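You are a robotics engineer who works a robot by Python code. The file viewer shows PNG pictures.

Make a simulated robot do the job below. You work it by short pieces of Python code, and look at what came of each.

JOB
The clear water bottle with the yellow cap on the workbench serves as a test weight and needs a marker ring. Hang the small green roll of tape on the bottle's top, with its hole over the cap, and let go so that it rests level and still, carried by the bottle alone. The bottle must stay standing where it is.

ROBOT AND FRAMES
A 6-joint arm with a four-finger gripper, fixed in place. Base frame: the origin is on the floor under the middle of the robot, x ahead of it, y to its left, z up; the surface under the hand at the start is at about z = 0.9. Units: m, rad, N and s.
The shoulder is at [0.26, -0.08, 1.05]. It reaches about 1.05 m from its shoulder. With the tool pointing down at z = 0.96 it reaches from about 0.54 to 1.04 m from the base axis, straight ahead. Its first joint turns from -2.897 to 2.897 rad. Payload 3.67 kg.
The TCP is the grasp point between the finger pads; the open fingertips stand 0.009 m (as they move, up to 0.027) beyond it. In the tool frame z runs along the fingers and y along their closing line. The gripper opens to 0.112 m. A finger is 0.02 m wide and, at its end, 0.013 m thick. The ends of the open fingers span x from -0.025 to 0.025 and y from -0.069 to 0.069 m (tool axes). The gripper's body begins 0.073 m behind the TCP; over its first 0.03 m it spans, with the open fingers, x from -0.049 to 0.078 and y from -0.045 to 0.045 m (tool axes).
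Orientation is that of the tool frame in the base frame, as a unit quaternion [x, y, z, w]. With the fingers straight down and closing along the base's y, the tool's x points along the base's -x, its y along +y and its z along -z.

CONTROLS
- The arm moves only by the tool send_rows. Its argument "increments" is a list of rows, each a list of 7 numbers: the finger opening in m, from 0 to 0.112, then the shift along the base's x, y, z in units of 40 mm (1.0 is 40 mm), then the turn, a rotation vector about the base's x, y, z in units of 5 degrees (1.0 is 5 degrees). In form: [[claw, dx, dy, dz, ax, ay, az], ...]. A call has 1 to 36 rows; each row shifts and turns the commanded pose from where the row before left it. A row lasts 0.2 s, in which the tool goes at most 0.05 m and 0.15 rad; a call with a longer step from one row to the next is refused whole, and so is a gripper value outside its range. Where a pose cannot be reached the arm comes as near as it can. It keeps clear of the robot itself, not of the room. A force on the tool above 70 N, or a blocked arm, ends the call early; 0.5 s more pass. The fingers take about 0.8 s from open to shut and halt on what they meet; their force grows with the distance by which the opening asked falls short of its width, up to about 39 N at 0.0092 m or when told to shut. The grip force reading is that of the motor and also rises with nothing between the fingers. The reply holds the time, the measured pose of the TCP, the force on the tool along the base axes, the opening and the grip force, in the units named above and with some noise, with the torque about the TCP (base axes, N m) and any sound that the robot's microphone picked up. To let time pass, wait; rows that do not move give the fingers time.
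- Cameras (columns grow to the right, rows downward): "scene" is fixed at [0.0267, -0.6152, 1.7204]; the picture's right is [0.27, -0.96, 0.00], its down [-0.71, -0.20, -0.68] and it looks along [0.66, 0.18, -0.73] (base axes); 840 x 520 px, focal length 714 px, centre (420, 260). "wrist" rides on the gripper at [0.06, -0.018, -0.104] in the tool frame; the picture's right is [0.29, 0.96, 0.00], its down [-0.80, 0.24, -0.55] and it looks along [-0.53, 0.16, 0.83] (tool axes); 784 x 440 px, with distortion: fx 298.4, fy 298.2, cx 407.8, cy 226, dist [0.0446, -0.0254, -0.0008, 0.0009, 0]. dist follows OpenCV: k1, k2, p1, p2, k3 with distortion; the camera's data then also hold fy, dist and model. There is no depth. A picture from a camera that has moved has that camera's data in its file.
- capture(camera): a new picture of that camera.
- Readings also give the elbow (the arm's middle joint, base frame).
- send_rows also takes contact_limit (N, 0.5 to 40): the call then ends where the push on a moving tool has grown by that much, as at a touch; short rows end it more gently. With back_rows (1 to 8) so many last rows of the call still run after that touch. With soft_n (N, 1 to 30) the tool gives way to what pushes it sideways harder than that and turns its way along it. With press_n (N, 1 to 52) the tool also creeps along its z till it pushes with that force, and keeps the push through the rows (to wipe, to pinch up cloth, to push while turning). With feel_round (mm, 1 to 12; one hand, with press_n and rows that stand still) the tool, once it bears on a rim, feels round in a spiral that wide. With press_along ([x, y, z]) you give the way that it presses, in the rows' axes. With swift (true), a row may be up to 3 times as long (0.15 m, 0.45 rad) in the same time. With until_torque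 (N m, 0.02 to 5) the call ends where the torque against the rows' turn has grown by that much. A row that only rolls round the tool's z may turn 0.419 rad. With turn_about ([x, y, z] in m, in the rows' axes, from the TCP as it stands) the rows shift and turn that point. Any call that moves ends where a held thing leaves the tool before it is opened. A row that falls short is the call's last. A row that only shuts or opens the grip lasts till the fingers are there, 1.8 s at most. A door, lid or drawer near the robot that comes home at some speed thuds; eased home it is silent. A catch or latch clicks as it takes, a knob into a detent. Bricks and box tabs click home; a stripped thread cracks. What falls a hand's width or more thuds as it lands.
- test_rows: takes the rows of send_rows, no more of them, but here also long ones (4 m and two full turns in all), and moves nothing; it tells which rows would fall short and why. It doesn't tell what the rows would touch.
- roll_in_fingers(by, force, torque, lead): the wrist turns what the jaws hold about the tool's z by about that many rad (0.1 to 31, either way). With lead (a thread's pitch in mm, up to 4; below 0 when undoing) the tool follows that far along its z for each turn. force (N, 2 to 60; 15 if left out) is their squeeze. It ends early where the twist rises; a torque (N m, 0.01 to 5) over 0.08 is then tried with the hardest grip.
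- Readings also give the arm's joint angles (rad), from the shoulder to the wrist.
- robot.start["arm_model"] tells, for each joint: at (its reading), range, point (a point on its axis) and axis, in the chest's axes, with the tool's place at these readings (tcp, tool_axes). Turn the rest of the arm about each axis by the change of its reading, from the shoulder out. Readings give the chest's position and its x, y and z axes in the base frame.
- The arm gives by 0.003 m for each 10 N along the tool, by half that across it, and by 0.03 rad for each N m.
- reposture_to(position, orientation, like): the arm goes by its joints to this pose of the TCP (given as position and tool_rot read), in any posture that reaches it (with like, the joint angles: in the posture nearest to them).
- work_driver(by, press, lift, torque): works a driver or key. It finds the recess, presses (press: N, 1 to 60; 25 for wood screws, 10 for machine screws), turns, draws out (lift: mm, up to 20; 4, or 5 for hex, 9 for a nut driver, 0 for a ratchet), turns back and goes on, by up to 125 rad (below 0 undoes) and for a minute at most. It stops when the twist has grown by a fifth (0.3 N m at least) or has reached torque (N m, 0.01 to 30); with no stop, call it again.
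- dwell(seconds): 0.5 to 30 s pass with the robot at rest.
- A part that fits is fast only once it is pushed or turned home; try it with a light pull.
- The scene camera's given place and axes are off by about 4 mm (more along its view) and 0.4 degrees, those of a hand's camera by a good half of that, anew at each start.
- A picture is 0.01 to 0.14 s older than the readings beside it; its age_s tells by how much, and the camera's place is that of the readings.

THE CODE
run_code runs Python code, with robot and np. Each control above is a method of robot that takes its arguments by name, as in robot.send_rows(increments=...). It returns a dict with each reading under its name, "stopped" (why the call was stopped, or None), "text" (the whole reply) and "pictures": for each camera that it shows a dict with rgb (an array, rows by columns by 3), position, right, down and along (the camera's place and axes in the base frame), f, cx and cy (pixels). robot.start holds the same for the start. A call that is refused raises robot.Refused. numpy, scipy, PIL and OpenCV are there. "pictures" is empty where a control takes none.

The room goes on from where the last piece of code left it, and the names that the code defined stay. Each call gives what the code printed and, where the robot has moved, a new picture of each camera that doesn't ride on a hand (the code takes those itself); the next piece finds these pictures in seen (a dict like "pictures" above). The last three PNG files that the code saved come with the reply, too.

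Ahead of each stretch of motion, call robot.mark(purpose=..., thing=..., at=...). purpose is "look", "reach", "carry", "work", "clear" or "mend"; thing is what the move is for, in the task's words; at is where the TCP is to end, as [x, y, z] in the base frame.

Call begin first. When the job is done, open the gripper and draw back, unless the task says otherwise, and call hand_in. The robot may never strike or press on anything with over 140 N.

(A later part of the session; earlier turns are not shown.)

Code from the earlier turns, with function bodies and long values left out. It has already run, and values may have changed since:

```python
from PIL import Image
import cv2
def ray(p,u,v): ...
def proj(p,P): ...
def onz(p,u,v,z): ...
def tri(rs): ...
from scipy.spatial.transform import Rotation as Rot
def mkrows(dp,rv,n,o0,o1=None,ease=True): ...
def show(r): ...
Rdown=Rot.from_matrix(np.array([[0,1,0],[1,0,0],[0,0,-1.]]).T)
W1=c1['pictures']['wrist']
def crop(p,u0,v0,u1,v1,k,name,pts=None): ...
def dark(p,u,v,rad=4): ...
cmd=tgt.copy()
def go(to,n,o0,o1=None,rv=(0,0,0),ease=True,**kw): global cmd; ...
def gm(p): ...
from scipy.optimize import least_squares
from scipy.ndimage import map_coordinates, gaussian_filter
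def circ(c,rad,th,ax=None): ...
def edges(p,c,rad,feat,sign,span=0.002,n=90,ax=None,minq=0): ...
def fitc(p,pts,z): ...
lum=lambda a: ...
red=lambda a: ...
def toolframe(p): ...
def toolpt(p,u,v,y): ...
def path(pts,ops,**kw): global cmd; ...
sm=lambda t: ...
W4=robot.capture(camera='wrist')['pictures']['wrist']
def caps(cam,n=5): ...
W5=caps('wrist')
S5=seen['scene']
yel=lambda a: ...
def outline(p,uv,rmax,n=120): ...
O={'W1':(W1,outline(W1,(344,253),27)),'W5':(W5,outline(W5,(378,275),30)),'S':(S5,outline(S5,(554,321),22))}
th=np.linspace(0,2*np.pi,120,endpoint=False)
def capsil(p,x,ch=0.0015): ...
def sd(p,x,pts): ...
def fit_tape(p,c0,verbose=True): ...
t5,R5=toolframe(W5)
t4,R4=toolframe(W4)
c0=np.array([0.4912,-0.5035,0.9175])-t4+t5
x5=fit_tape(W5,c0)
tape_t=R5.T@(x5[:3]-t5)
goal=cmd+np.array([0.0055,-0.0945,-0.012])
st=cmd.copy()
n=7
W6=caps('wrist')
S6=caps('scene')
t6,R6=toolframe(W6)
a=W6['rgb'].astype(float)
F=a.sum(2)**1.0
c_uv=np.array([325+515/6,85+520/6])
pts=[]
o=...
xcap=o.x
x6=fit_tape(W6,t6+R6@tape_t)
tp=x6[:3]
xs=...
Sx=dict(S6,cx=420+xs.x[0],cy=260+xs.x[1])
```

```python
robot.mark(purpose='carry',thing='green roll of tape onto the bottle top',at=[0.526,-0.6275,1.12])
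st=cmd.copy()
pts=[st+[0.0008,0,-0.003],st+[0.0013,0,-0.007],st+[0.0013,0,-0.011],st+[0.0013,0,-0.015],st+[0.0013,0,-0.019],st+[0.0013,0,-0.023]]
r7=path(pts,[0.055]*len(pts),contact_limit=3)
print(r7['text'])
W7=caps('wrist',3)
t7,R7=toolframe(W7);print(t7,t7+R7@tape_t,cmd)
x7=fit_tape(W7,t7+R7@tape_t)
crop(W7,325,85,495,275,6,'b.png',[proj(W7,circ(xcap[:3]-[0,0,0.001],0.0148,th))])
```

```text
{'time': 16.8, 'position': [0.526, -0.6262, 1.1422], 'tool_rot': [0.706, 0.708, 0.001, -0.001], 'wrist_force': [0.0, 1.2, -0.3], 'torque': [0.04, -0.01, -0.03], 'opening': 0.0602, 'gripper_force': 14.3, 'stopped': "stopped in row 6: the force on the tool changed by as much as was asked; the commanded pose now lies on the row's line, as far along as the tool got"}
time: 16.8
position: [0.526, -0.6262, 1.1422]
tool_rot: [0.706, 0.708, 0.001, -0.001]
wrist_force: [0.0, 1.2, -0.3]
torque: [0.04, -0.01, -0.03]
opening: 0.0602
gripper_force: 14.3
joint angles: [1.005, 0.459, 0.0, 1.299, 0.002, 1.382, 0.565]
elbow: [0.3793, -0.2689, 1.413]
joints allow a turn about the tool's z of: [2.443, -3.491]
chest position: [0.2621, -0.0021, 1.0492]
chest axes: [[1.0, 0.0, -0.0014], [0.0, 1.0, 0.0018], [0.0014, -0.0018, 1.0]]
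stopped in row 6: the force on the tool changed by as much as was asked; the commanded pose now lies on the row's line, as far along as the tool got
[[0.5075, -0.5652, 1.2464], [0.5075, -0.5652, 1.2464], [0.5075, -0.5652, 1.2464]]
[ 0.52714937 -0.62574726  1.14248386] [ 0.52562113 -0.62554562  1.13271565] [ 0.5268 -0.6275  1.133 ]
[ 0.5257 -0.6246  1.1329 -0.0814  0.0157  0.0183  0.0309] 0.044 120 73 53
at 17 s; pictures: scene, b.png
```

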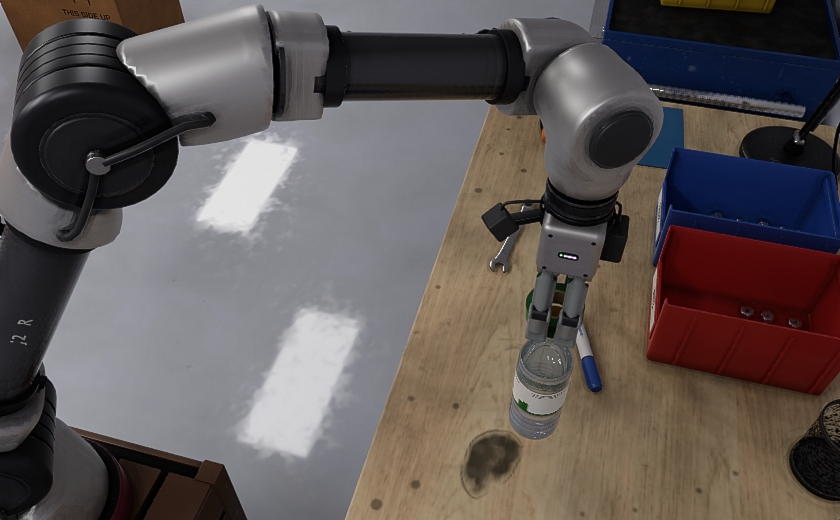

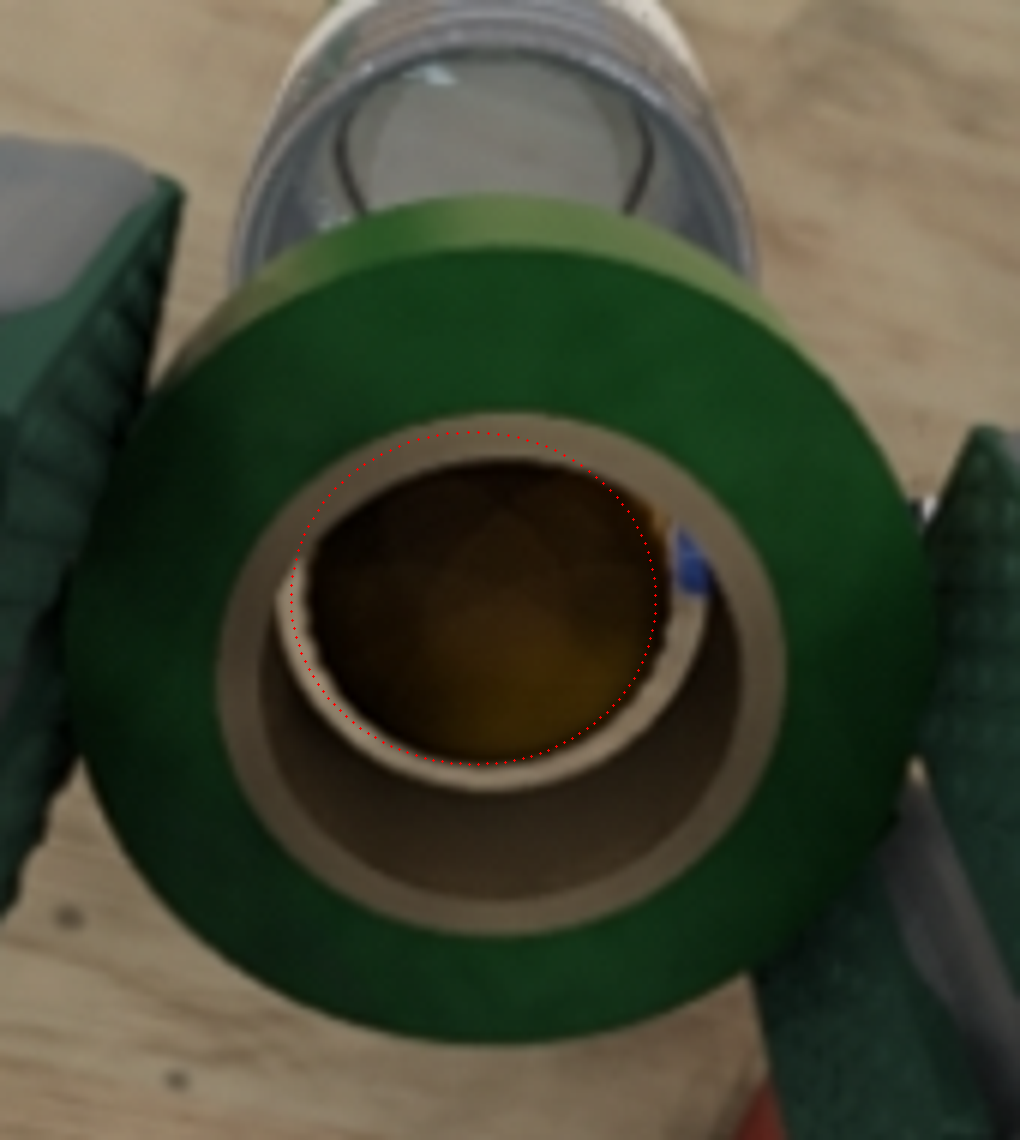

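```python
S7=seen['scene']
# refine wrist camera poses from the bench texture
ZB=0.8988
def ortho(p,res=0.001):
    xs=np.arange(0.25,0.85,res);ys=np.arange(-0.85,-0.40,res);X,Y=np.meshgrid(xs,ys)
    P=np.stack([X.ravel(),Y.ravel(),np.full(X.size,ZB)],1);uv=proj(p,P).reshape(*X.shape,2).astype(np.float32)
    im=cv2.remap(p['rgb'],uv[...,0],uv[...,1],cv2.INTER_CUBIC)
    return im,X,Y,uv
ims=[ortho(p)[0] for p in (W1,W5,W6,W7)]
Image.fromarray(np.vstack([np.hstack(ims[:2]),np.hstack(ims[2:])])).save('a.png')
a=W7['rgb'].astype(float);F=a[...,2]*2+a[...,1]
c_uv=np.array([325+490/6,85+590/6]);pts=[]
for t in np.radians(np.linspace(-5,190,50)):
    rs=np.arange(24,32.5,0.05);v=map_coordinates(F,[c_uv[1]+rs*np.sin(t),c_uv[0]+rs*np.cos(t)],order=3)
    i=np.gradient(gaussian_filter(v,6)).argmax();pts.append(c_uv+rs[i]*np.array([np.cos(t),np.sin(t)]))
O['W7']=(W7,np.array(pts))
for z in (1.113,1.115,1.117):
    o=least_squares(lambda x:sd(W7,[x[0],x[1],z,x[2],0.0188],O['W7'][1]),[0.525,-0.627,0.015],loss='soft_l1',f_scale=0.2,x_scale=0.001,diff_step=1e-5);print(z,o.x.round(4),np.sqrt(np.mean(o.fun**2)))
n7=Rot.from_rotvec([x7[3],x7[4],0]).as_matrix()[:,2]
print('top',x7[:3],'bottom',x7[:3]-n7*0.0185)
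crop(W7,360,140,460,240,10,'b.png',[O['W7'][1]])
crop(S7,490,280,610,450,6,'c.png')
print(np.abs(S7['rgb'][350:440,505:575].astype(int)-S5['rgb'][350:440,505:575]).mean())
```

```text
1.113 [ 0.5256 -0.6282  0.0152] 0.1235618671923893
1.115 [ 0.5254 -0.6273  0.015 ] 0.12329262622982966
1.117 [ 0.5251 -0.6263  0.0148] 0.12302512842800692
top [ 0.52574209 -0.62455702  1.1328731 ] bottom [ 0.52545184 -0.62606137  1.11443666]
1.1842328042328043
at 17 s; pictures: a.png, b.png, c.png
```

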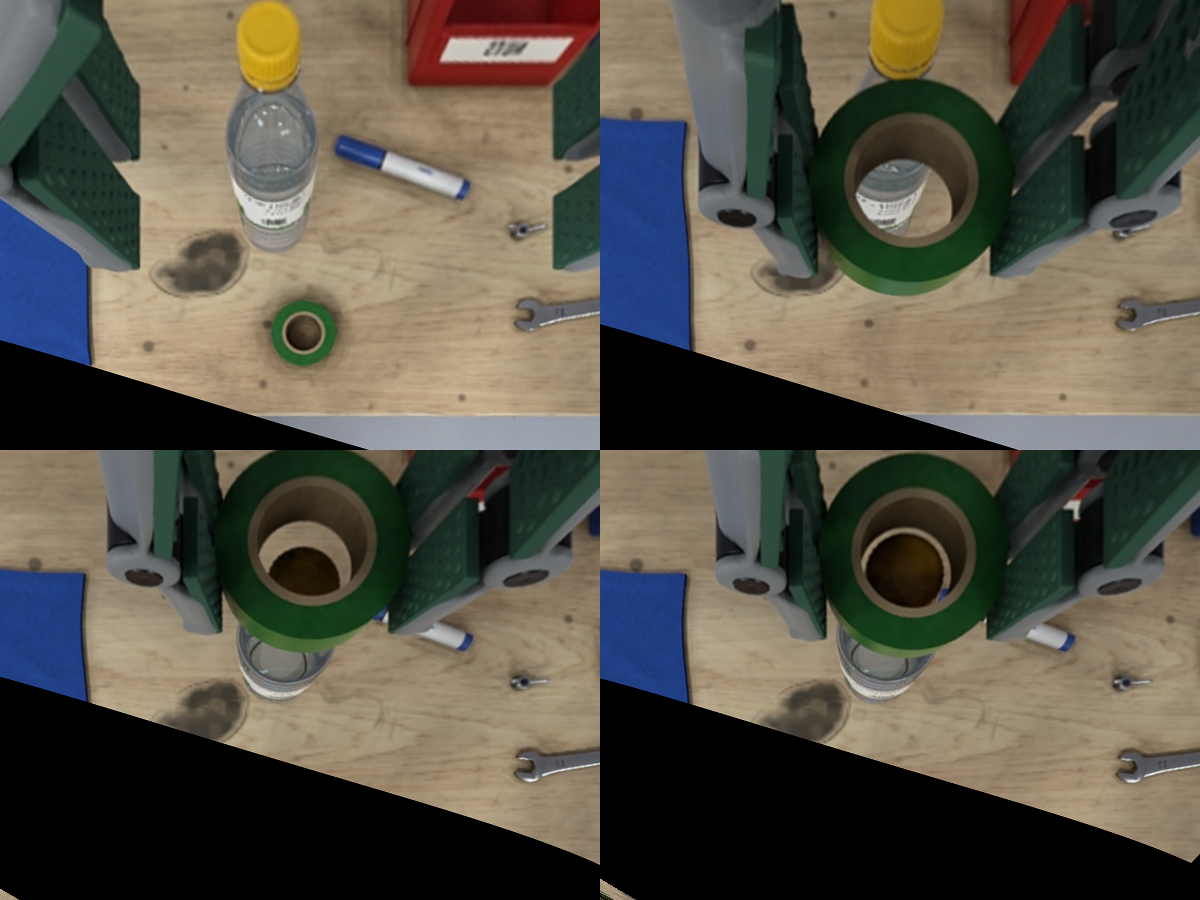

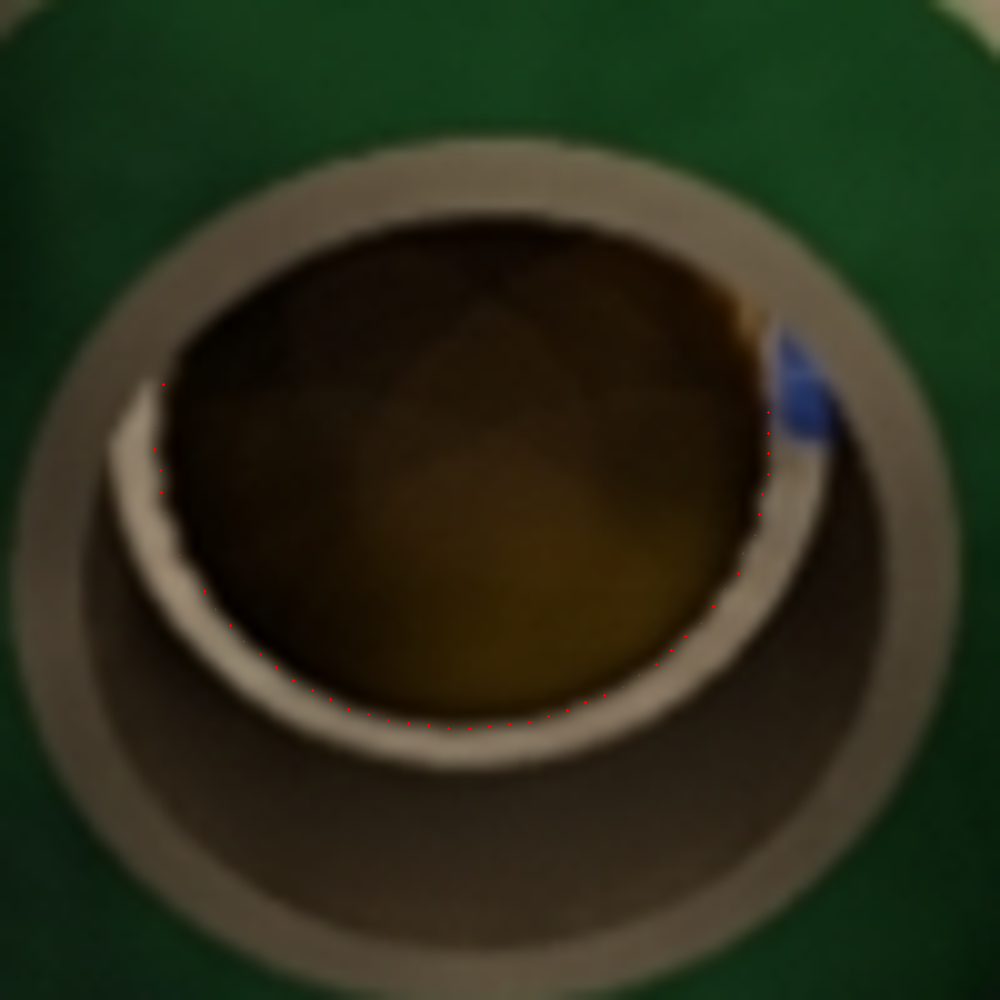

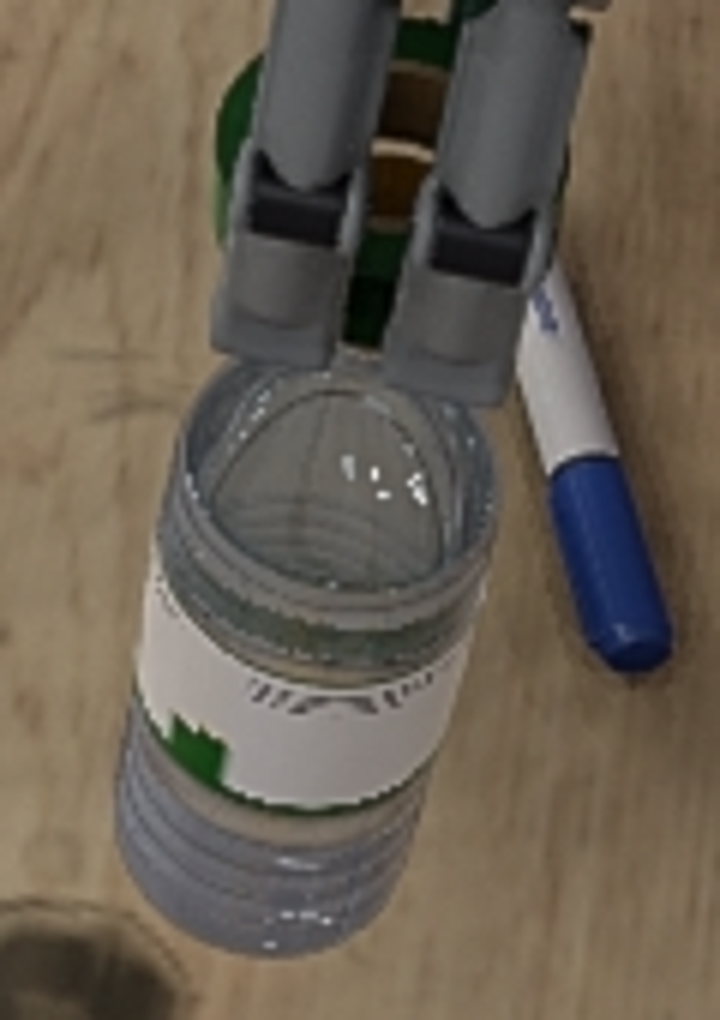

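```python
C=xcap[:3].copy()
Sx5=dict(S5,cx=420+xs.x[0],cy=260+xs.x[1])
def ov(p,box,k,name,rings):
    crop(p,*box,k,name,[proj(p,circ([C[0],C[1],z],rr,th[::2])) for z,rr in rings])
ov(Sx5,(510,295,590,385),11,'a.png',[(1.0945,0.0165),(1.083,0.0172),(1.055,0.031)])
ov(W1,(315,190,395,285),11,'b.png',[(1.0945,0.0165),(1.083,0.0172),(1.055,0.031)])
print(Rot.from_matrix(R7@Rdown.as_matrix().T).as_rotvec(),Rot.from_matrix(R6@Rdown.as_matrix().T).as_rotvec())
```

```text
[-0.00017546 -0.00116294  0.00166792] [-0.00234715 -0.00049238  0.00164787]
at 17 s; pictures: a.png, b.png
```

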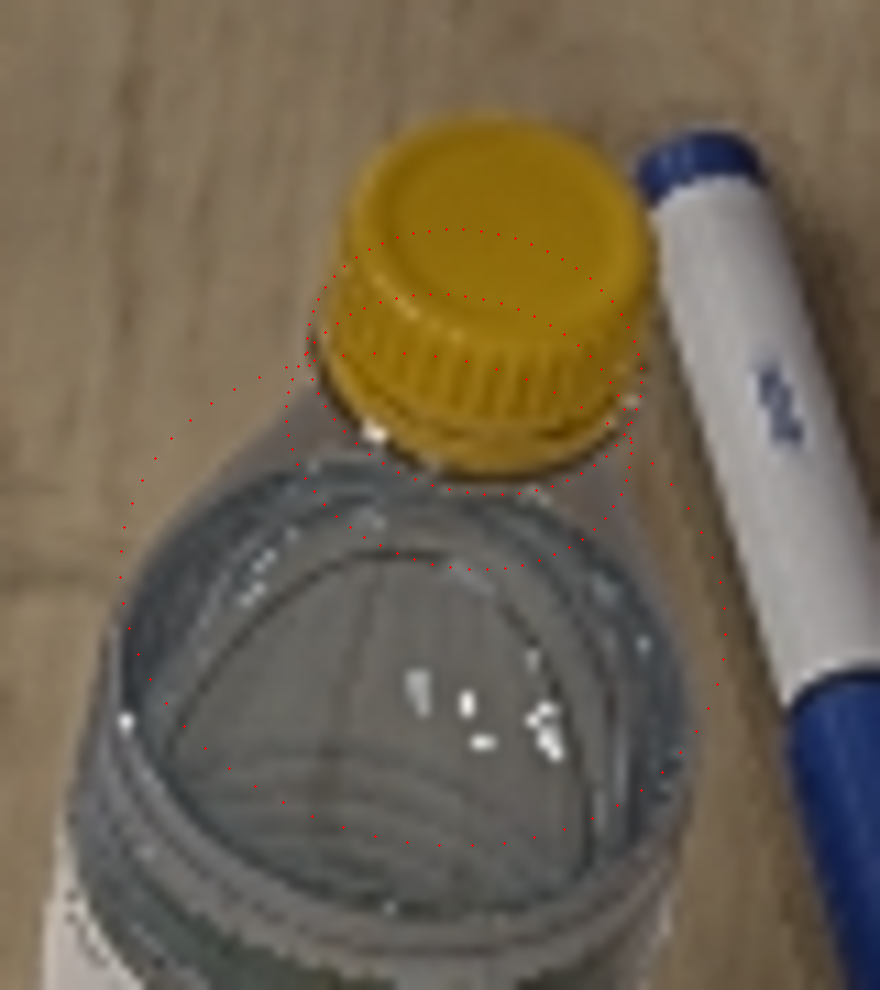

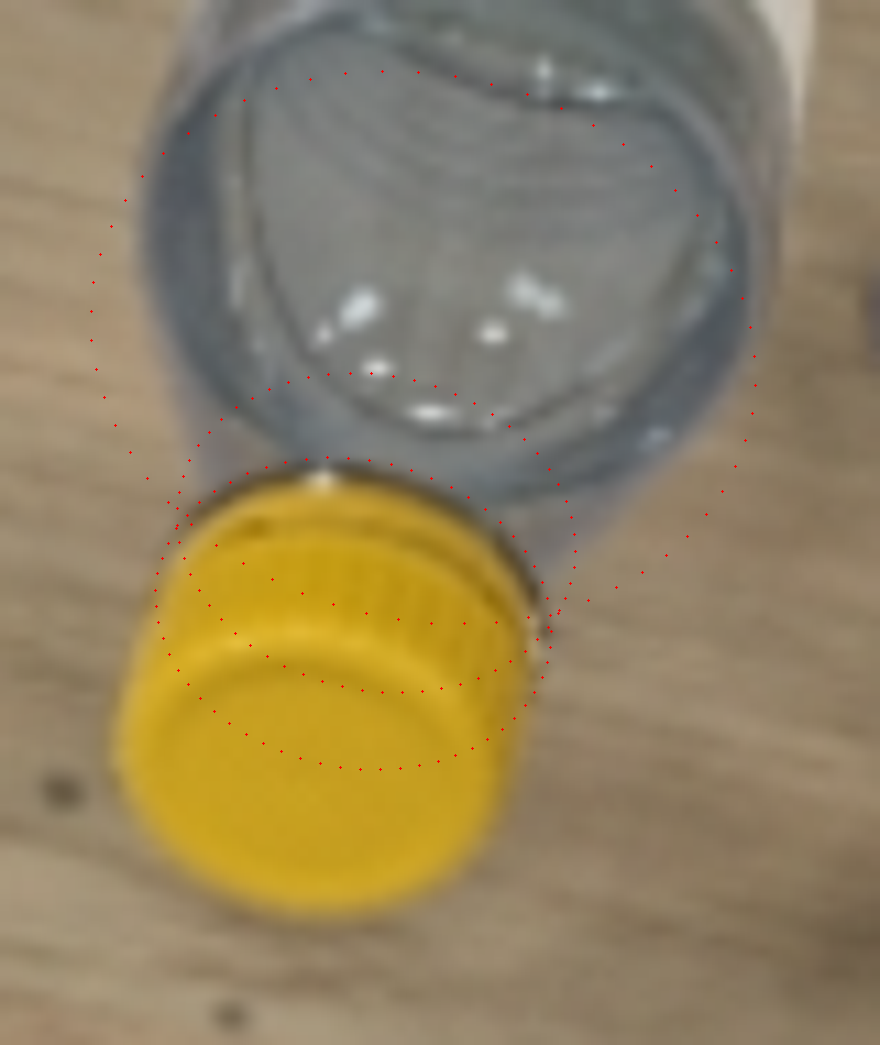

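```python
robot.mark(purpose='mend',thing='green roll of tape, levelled and centred over the cap',at=[0.526,-0.630,1.142])
bot=x7[:3]-n7*0.0185
ta=bot-t7;print(ta)
rows=mkrows([0,-0.001,0],[0.079,-0.005,0],4,0.055,ease=True)
r8=robot.send_rows(increments=rows,turn_about=[float(v) for v in ta],contact_limit=3);show(r8)
def lookhole(prev,zc=1.115,rr=(24,32.5),c_uv=(406.7,183.3)):
    W=caps('wrist',3);t,R=toolframe(W)
    x=fit_tape(W,t+R@prev);n=Rot.from_rotvec([x[3],x[4],0]).as_matrix()[:,2]
    print('tcp',t.round(4),'top',x[:3].round(4),'bottom',(x[:3]-n*0.0185).round(4))
    return W,t,R,x
tape_t7=R7.T@(x7[:3]-t7)
W8,t8,R8,x8=lookhole(tape_t7)
crop(W8,340,120,480,260,7,'b.png',[proj(W8,circ([0.5248,-0.6274,1.114],0.0148,th[::2]))])
```

```text
[-0.00169754 -0.00031412 -0.0280472 ]
{'time': 18.1, 'position': [0.5263, -0.6299, 1.1435], 'tool_rot': [0.706, 0.707, 0.03, -0.026], 'wrist_force': [-0.7, -0.2, -0.5], 'torque': [0.0, -0.01, -0.01], 'opening': 0.0602, 'gripper_force': 13.8, 'stopped': None}
[[0.5056, -0.5778, 1.252], [0.5056, -0.5778, 1.252], [0.5056, -0.5778, 1.252]]
[ 5.2440e-01 -6.2790e-01  1.1342e+00 -7.0000e-04  1.3200e-02  1.8200e-02
  3.0900e-02] 0.042 120 73 53
tcp [ 0.5257 -0.6299  1.1437] top [ 0.5244 -0.6279  1.1342] bottom [ 0.5241 -0.6279  1.1157]
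at 18 s; pictures: scene, b.png
```

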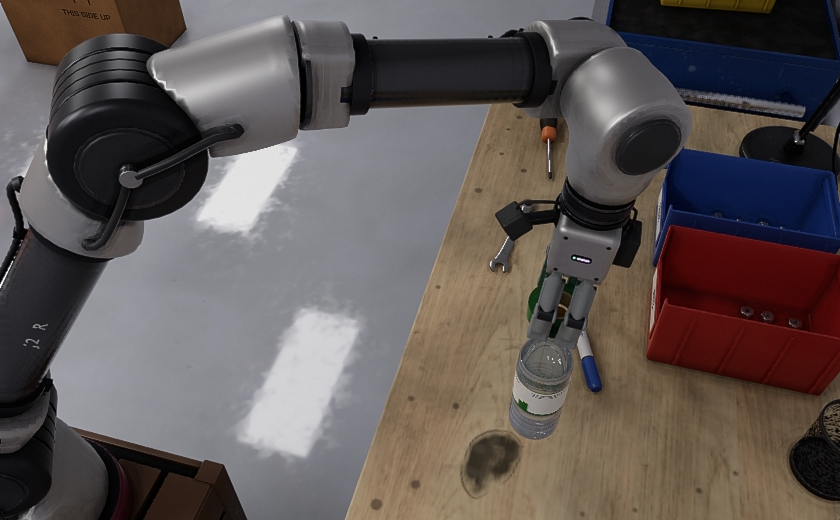

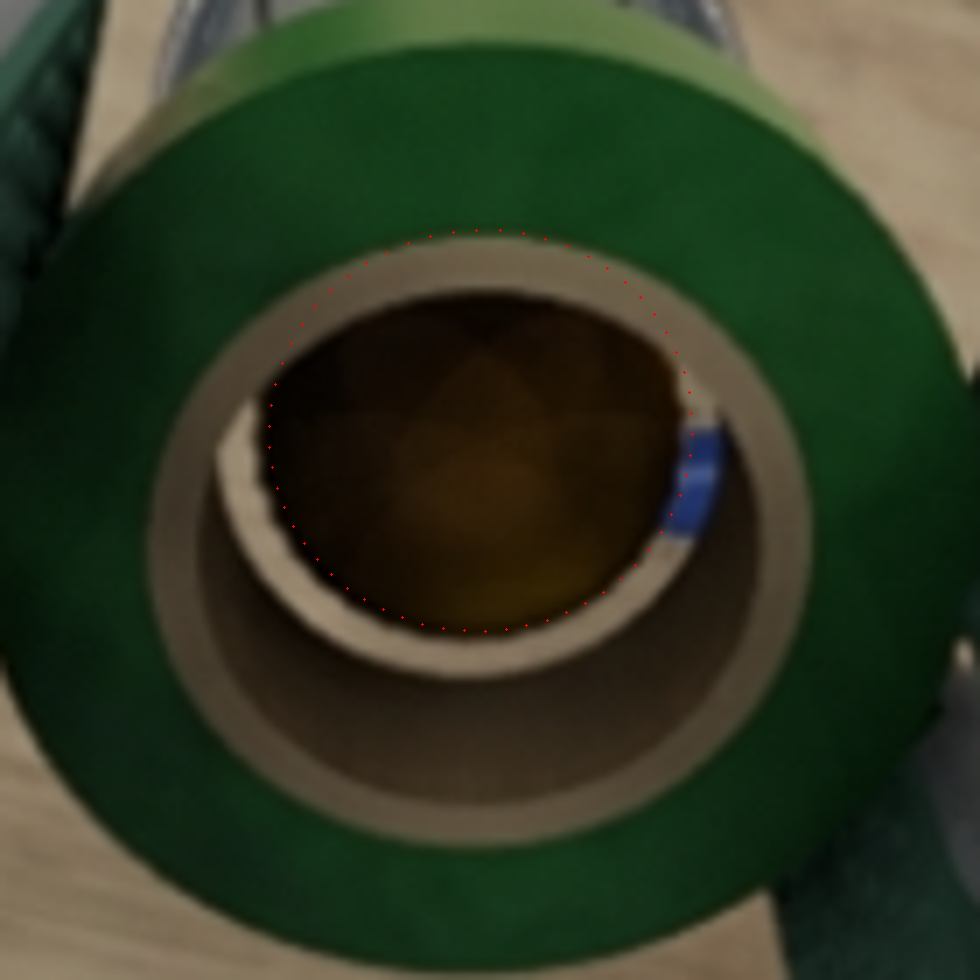

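```python
robot.mark(purpose='carry',thing='green roll of tape onto the bottle top',at=[0.526,-0.630,1.108])
def steps(ds,o=0.055,**kw):
    r=robot.send_rows(increments=[[o]+[float(v)/0.04 for v in d]+[0,0,0] for d in ds],**kw);show(r);return r
r9=steps([[0,-0.0004,-0.002],[0,-0.0003,-0.003],[0,0,-0.003],[0,0,-0.003],[0,0,-0.002]],contact_limit=2.5)
tape_t8=R8.T@(x8[:3]-t8)
W9=caps('wrist',3);t9,R9=toolframe(W9);print(t9,t9+R9@tape_t8)
crop(W9,340,120,480,260,7,'b.png',[proj(W9,circ([0.5245,-0.6274,1.114],0.0148,th[::2])),proj(W9,circ(t9+R9@tape_t8,0.0205,th[::2]))])
```

```text
{'time': 19.5, 'position': [0.5254, -0.6299, 1.1309], 'tool_rot': [0.706, 0.707, 0.03, -0.027], 'wrist_force': [-0.8, 0.5, -0.6], 'torque': [0.02, -0.02, 0.02], 'opening': 0.0602, 'gripper_force': 14.0, 'stopped': None}
[[0.5066, -0.5781, 1.2395], [0.5066, -0.5781, 1.2395], [0.5066, -0.5781, 1.2395]]
[ 0.52659224 -0.63021876  1.13117834] [ 0.52521068 -0.62825721  1.12173921]
at 20 s; pictures: scene, b.png
```

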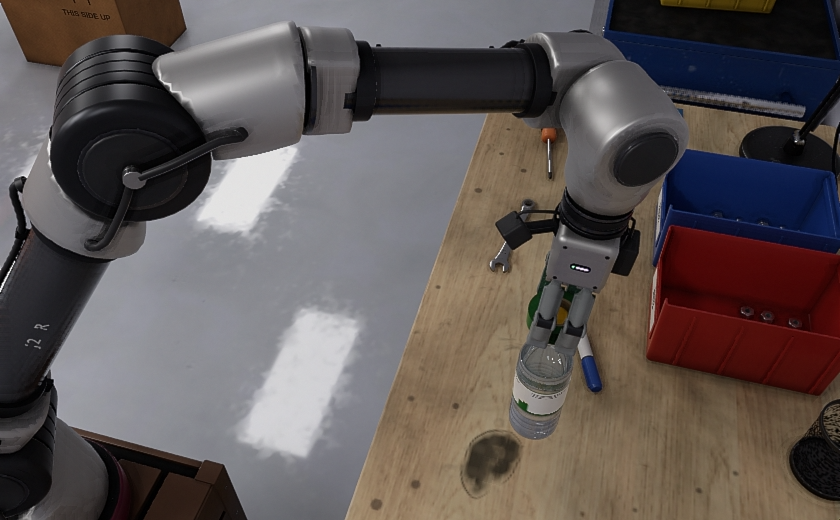

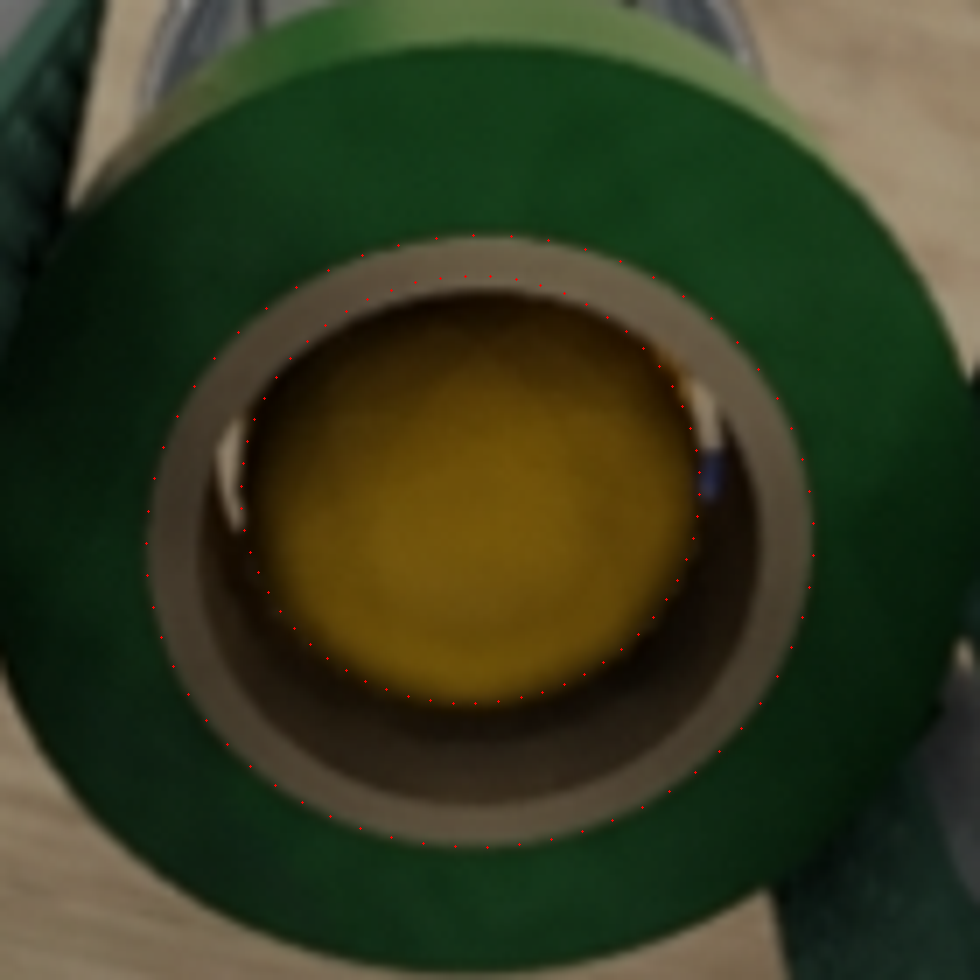

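```python
r10=steps([[0,0,-0.003]]*4+[[0,0,-0.002]]*9,contact_limit=2.5)
W10=caps('wrist',3);t10,R10=toolframe(W10);print(t10,t10+R10@tape_t8)
crop(W10,320,100,500,280,6,'b.png',[proj(W10,circ([0.5245,-0.6274,1.114],0.0148,th[::2])),proj(W10,circ(t10+R10@tape_t8,0.0205,th[::2]))])
S10=caps('scene',3);crop(S10,490,280,610,450,6,'c.png')
```

```text
{'time': 22.6, 'position': [0.5256, -0.6311, 1.1], 'tool_rot': [0.706, 0.707, 0.03, -0.026], 'wrist_force': [1.0, 0.3, -0.2], 'torque': [0.06, -0.03, 0.01], 'opening': 0.0602, 'gripper_force': 13.6, 'stopped': None}
[[0.5052, -0.5792, 1.2105], [0.5052, -0.5792, 1.2105], [0.5052, -0.5792, 1.2105]]
[ 0.52532268 -0.63114504  1.10209856] [ 0.52394462 -0.62917212  1.09266024]
[[0.0267, -0.6152, 1.7204], [0.0267, -0.6152, 1.7204], [0.0267, -0.6152, 1.7204]]
at 23 s; pictures: scene, b.png, c.png
```

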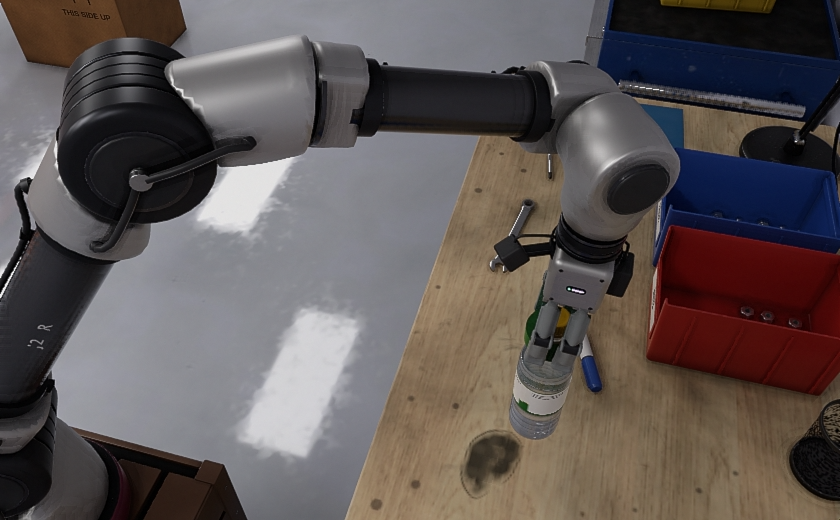

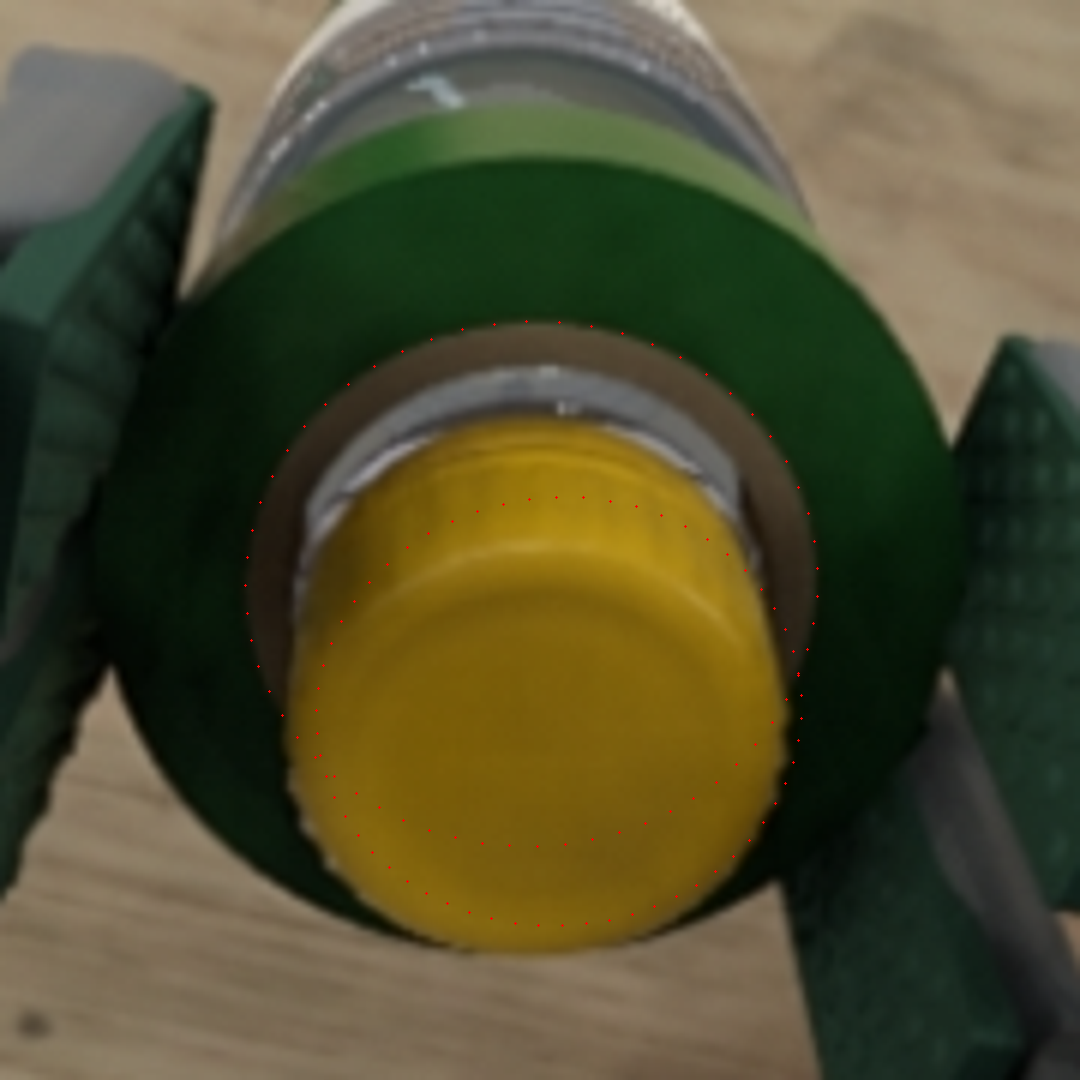

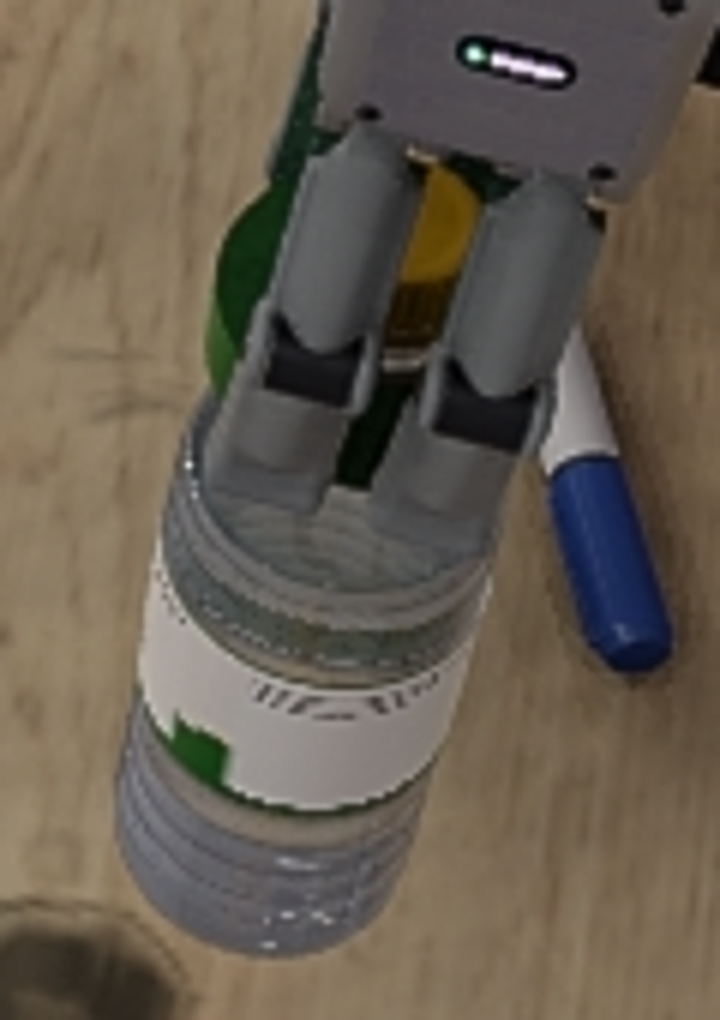

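```python
robot.mark(purpose='carry',thing='green roll of tape onto the bottle top',at=[0.526,-0.631,1.096])
r11=steps([[0,0.0002,-0.0015]]*2+[[0,0,-0.0015]]*6,contact_limit=2.5)
W11=caps('wrist',3);t11,R11=toolframe(W11);print(t11,t11+R11@tape_t8)
crop(W11,320,100,500,280,6,'b.png',[proj(W11,circ([0.5245,-0.6274,1.114],0.0148,th[::2])),proj(W11,circ(t11+R11@tape_t8,0.0205,th[::2]))])
S11=caps('scene',3);crop(S11,490,280,610,450,6,'c.png')
```

```text
{'time': 23.8, 'position': [0.5253, -0.6313, 1.0996], 'tool_rot': [0.706, 0.707, 0.03, -0.026], 'wrist_force': [0.6, 0.4, -0.8], 'torque': [0.05, 0.0, 0.02], 'opening': 0.0602, 'gripper_force': 13.9, 'stopped': "stopped in row 3: the force on the tool changed by as much as was asked; the commanded pose now lies on the row's line, as far along as the tool got"}
[[0.5049, -0.5793, 1.21], [0.5049, -0.5793, 1.21], [0.5049, -0.5793, 1.21]]
[ 0.52502313 -0.63134471  1.10165561] [ 0.52364573 -0.62938076  1.09221577]
[[0.0267, -0.6152, 1.7204], [0.0267, -0.6152, 1.7204], [0.0267, -0.6152, 1.7204]]
at 24 s; pictures: scene, b.png, c.png
```

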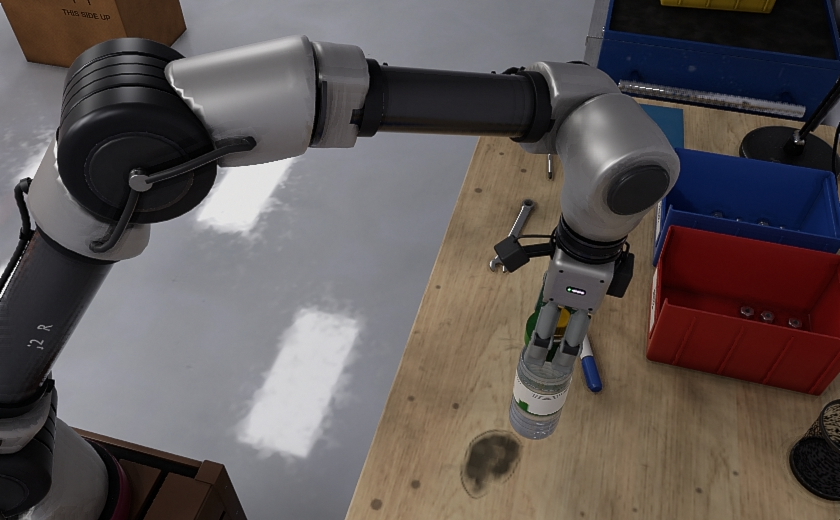

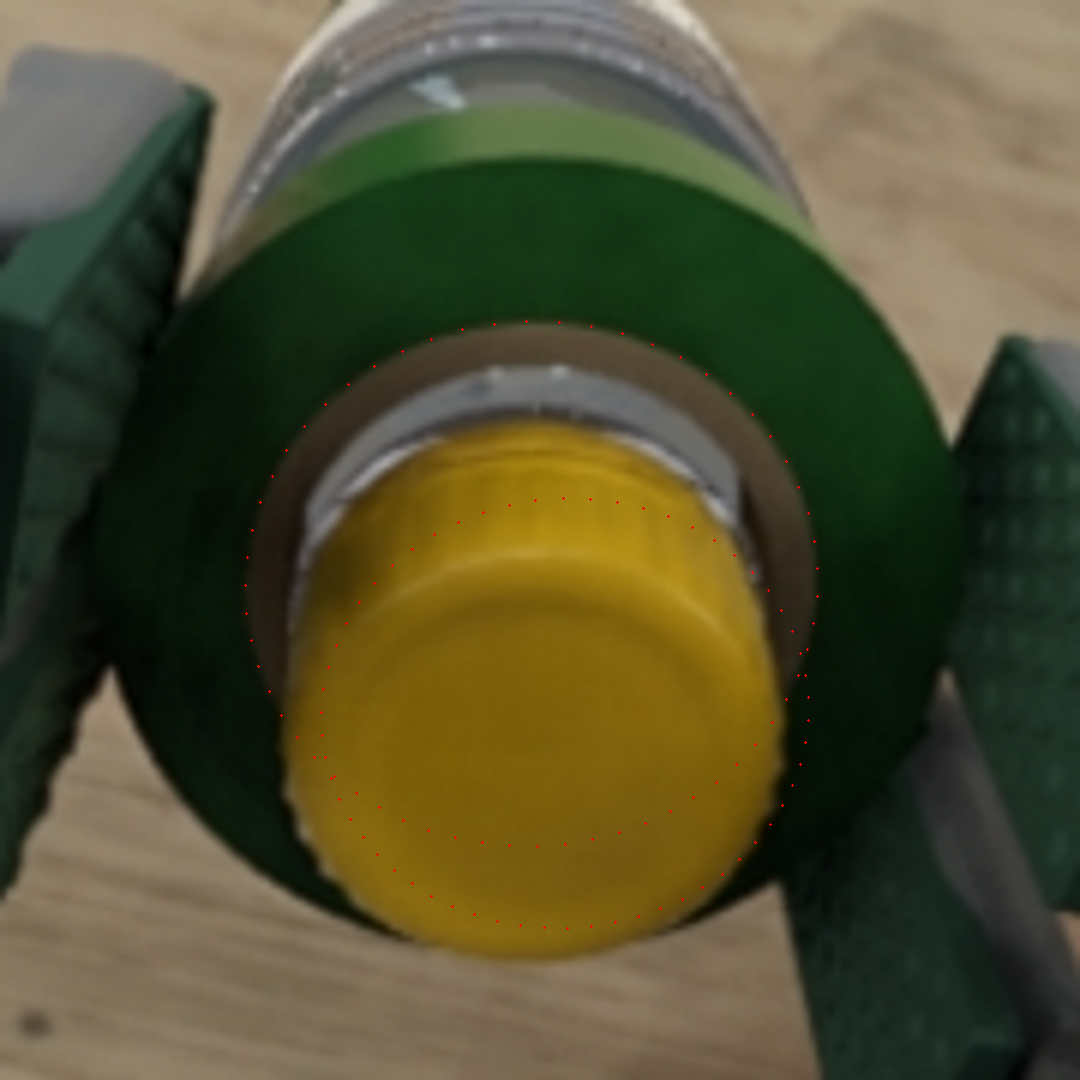

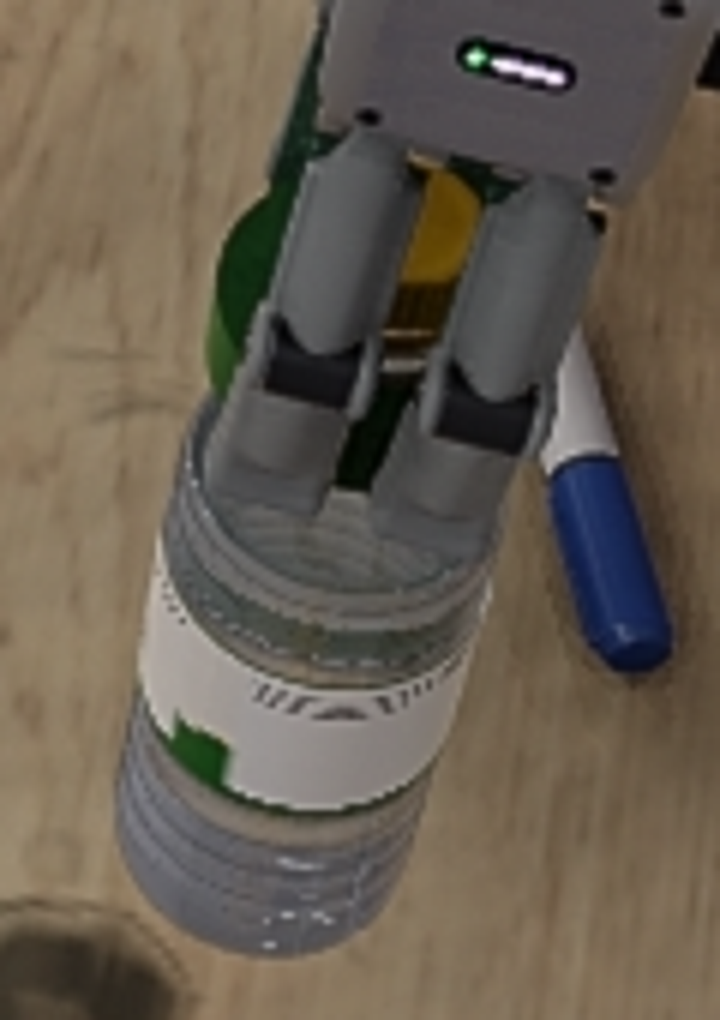

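```python
robot.mark(purpose='clear',thing='green roll of tape on the bottle',at=[0.525,-0.60,1.22])
r12=robot.send_rows(increments=[[0.068,0,0,0,0,0,0],[0.09,0,0,0,0,0,0]]);show(r12)
W12=robot.capture(camera='wrist')['pictures']['wrist']
crop(W12,280,90,540,290,4,'a.png')
if r12['opening']>0.08 and r12['stopped'] is None:
    n=8;rows=[];prev=np.zeros(3);pa=0
    for i in range(1,n+1):
        p=np.array([0,0.07*sm((i-3)/5),0.12*sm(i/8)]);a=-0.079*sm((i-3)/5)
        rows.append([0.09+0.022*min(1,i/4)]+[float(v) for v in (p-prev)/0.04]+[float((a-pa)/np.radians(5)),0,0]);prev=p;pa=a
    robot.mark(purpose='clear',thing='green roll of tape on the bottle',at=[0.525,-0.561,1.22])
    r13=robot.send_rows(increments=rows);show(r13);print(r13['text'])
    W13=caps('wrist',3);S13=caps('scene',3)
    crop(W13,310,150,470,310,6,'b.png');crop(S13,490,280,610,450,6,'c.png')
```

```text
{'time': 25.1, 'position': [0.5258, -0.6313, 1.0997], 'tool_rot': [0.706, 0.707, 0.029, -0.028], 'wrist_force': [0.4, 0.0, 0.2], 'torque': [-0.01, 0.01, 0.0], 'opening': 0.0894, 'gripper_force': 0.1, 'stopped': None}
{'time': 27.2, 'position': [0.5247, -0.5604, 1.2213], 'tool_rot': [0.708, 0.707, 0.003, 0.001], 'wrist_force': [0.5, -0.9, 0.2], 'torque': [0.0, 0.01, 0.02], 'opening': 0.1116, 'gripper_force': 0.0, 'stopped': None}
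time: 27.2
position: [0.5247, -0.5604, 1.2213]
tool_rot: [0.708, 0.707, 0.003, 0.001]
wrist_force: [0.5, -0.9, 0.2]
torque: [0.0, 0.01, 0.02]
opening: 0.1116
gripper_force: 0.0
joint angles: [0.942, 0.297, 0.0, 1.335, 0.005, 1.506, 0.628]
elbow: [0.3578, -0.2122, 1.4438]
joints allow a turn about the tool's z of: [2.269, -3.491]
chest position: [0.2621, -0.0018, 1.0492]
chest axes: [[1.0, 0.0, -0.0013], [0.0, 1.0, 0.0015], [0.0013, -0.0015, 1.0]]
[[0.5055, -0.4984, 1.3251], [0.5055, -0.4984, 1.3251], [0.5055, -0.4984, 1.3251]]
[[0.0267, -0.6152, 1.7204], [0.0267, -0.6152, 1.7204], [0.0267, -0.6152, 1.7204]]
at 27 s; pictures: scene, a.png, b.png, c.png
```

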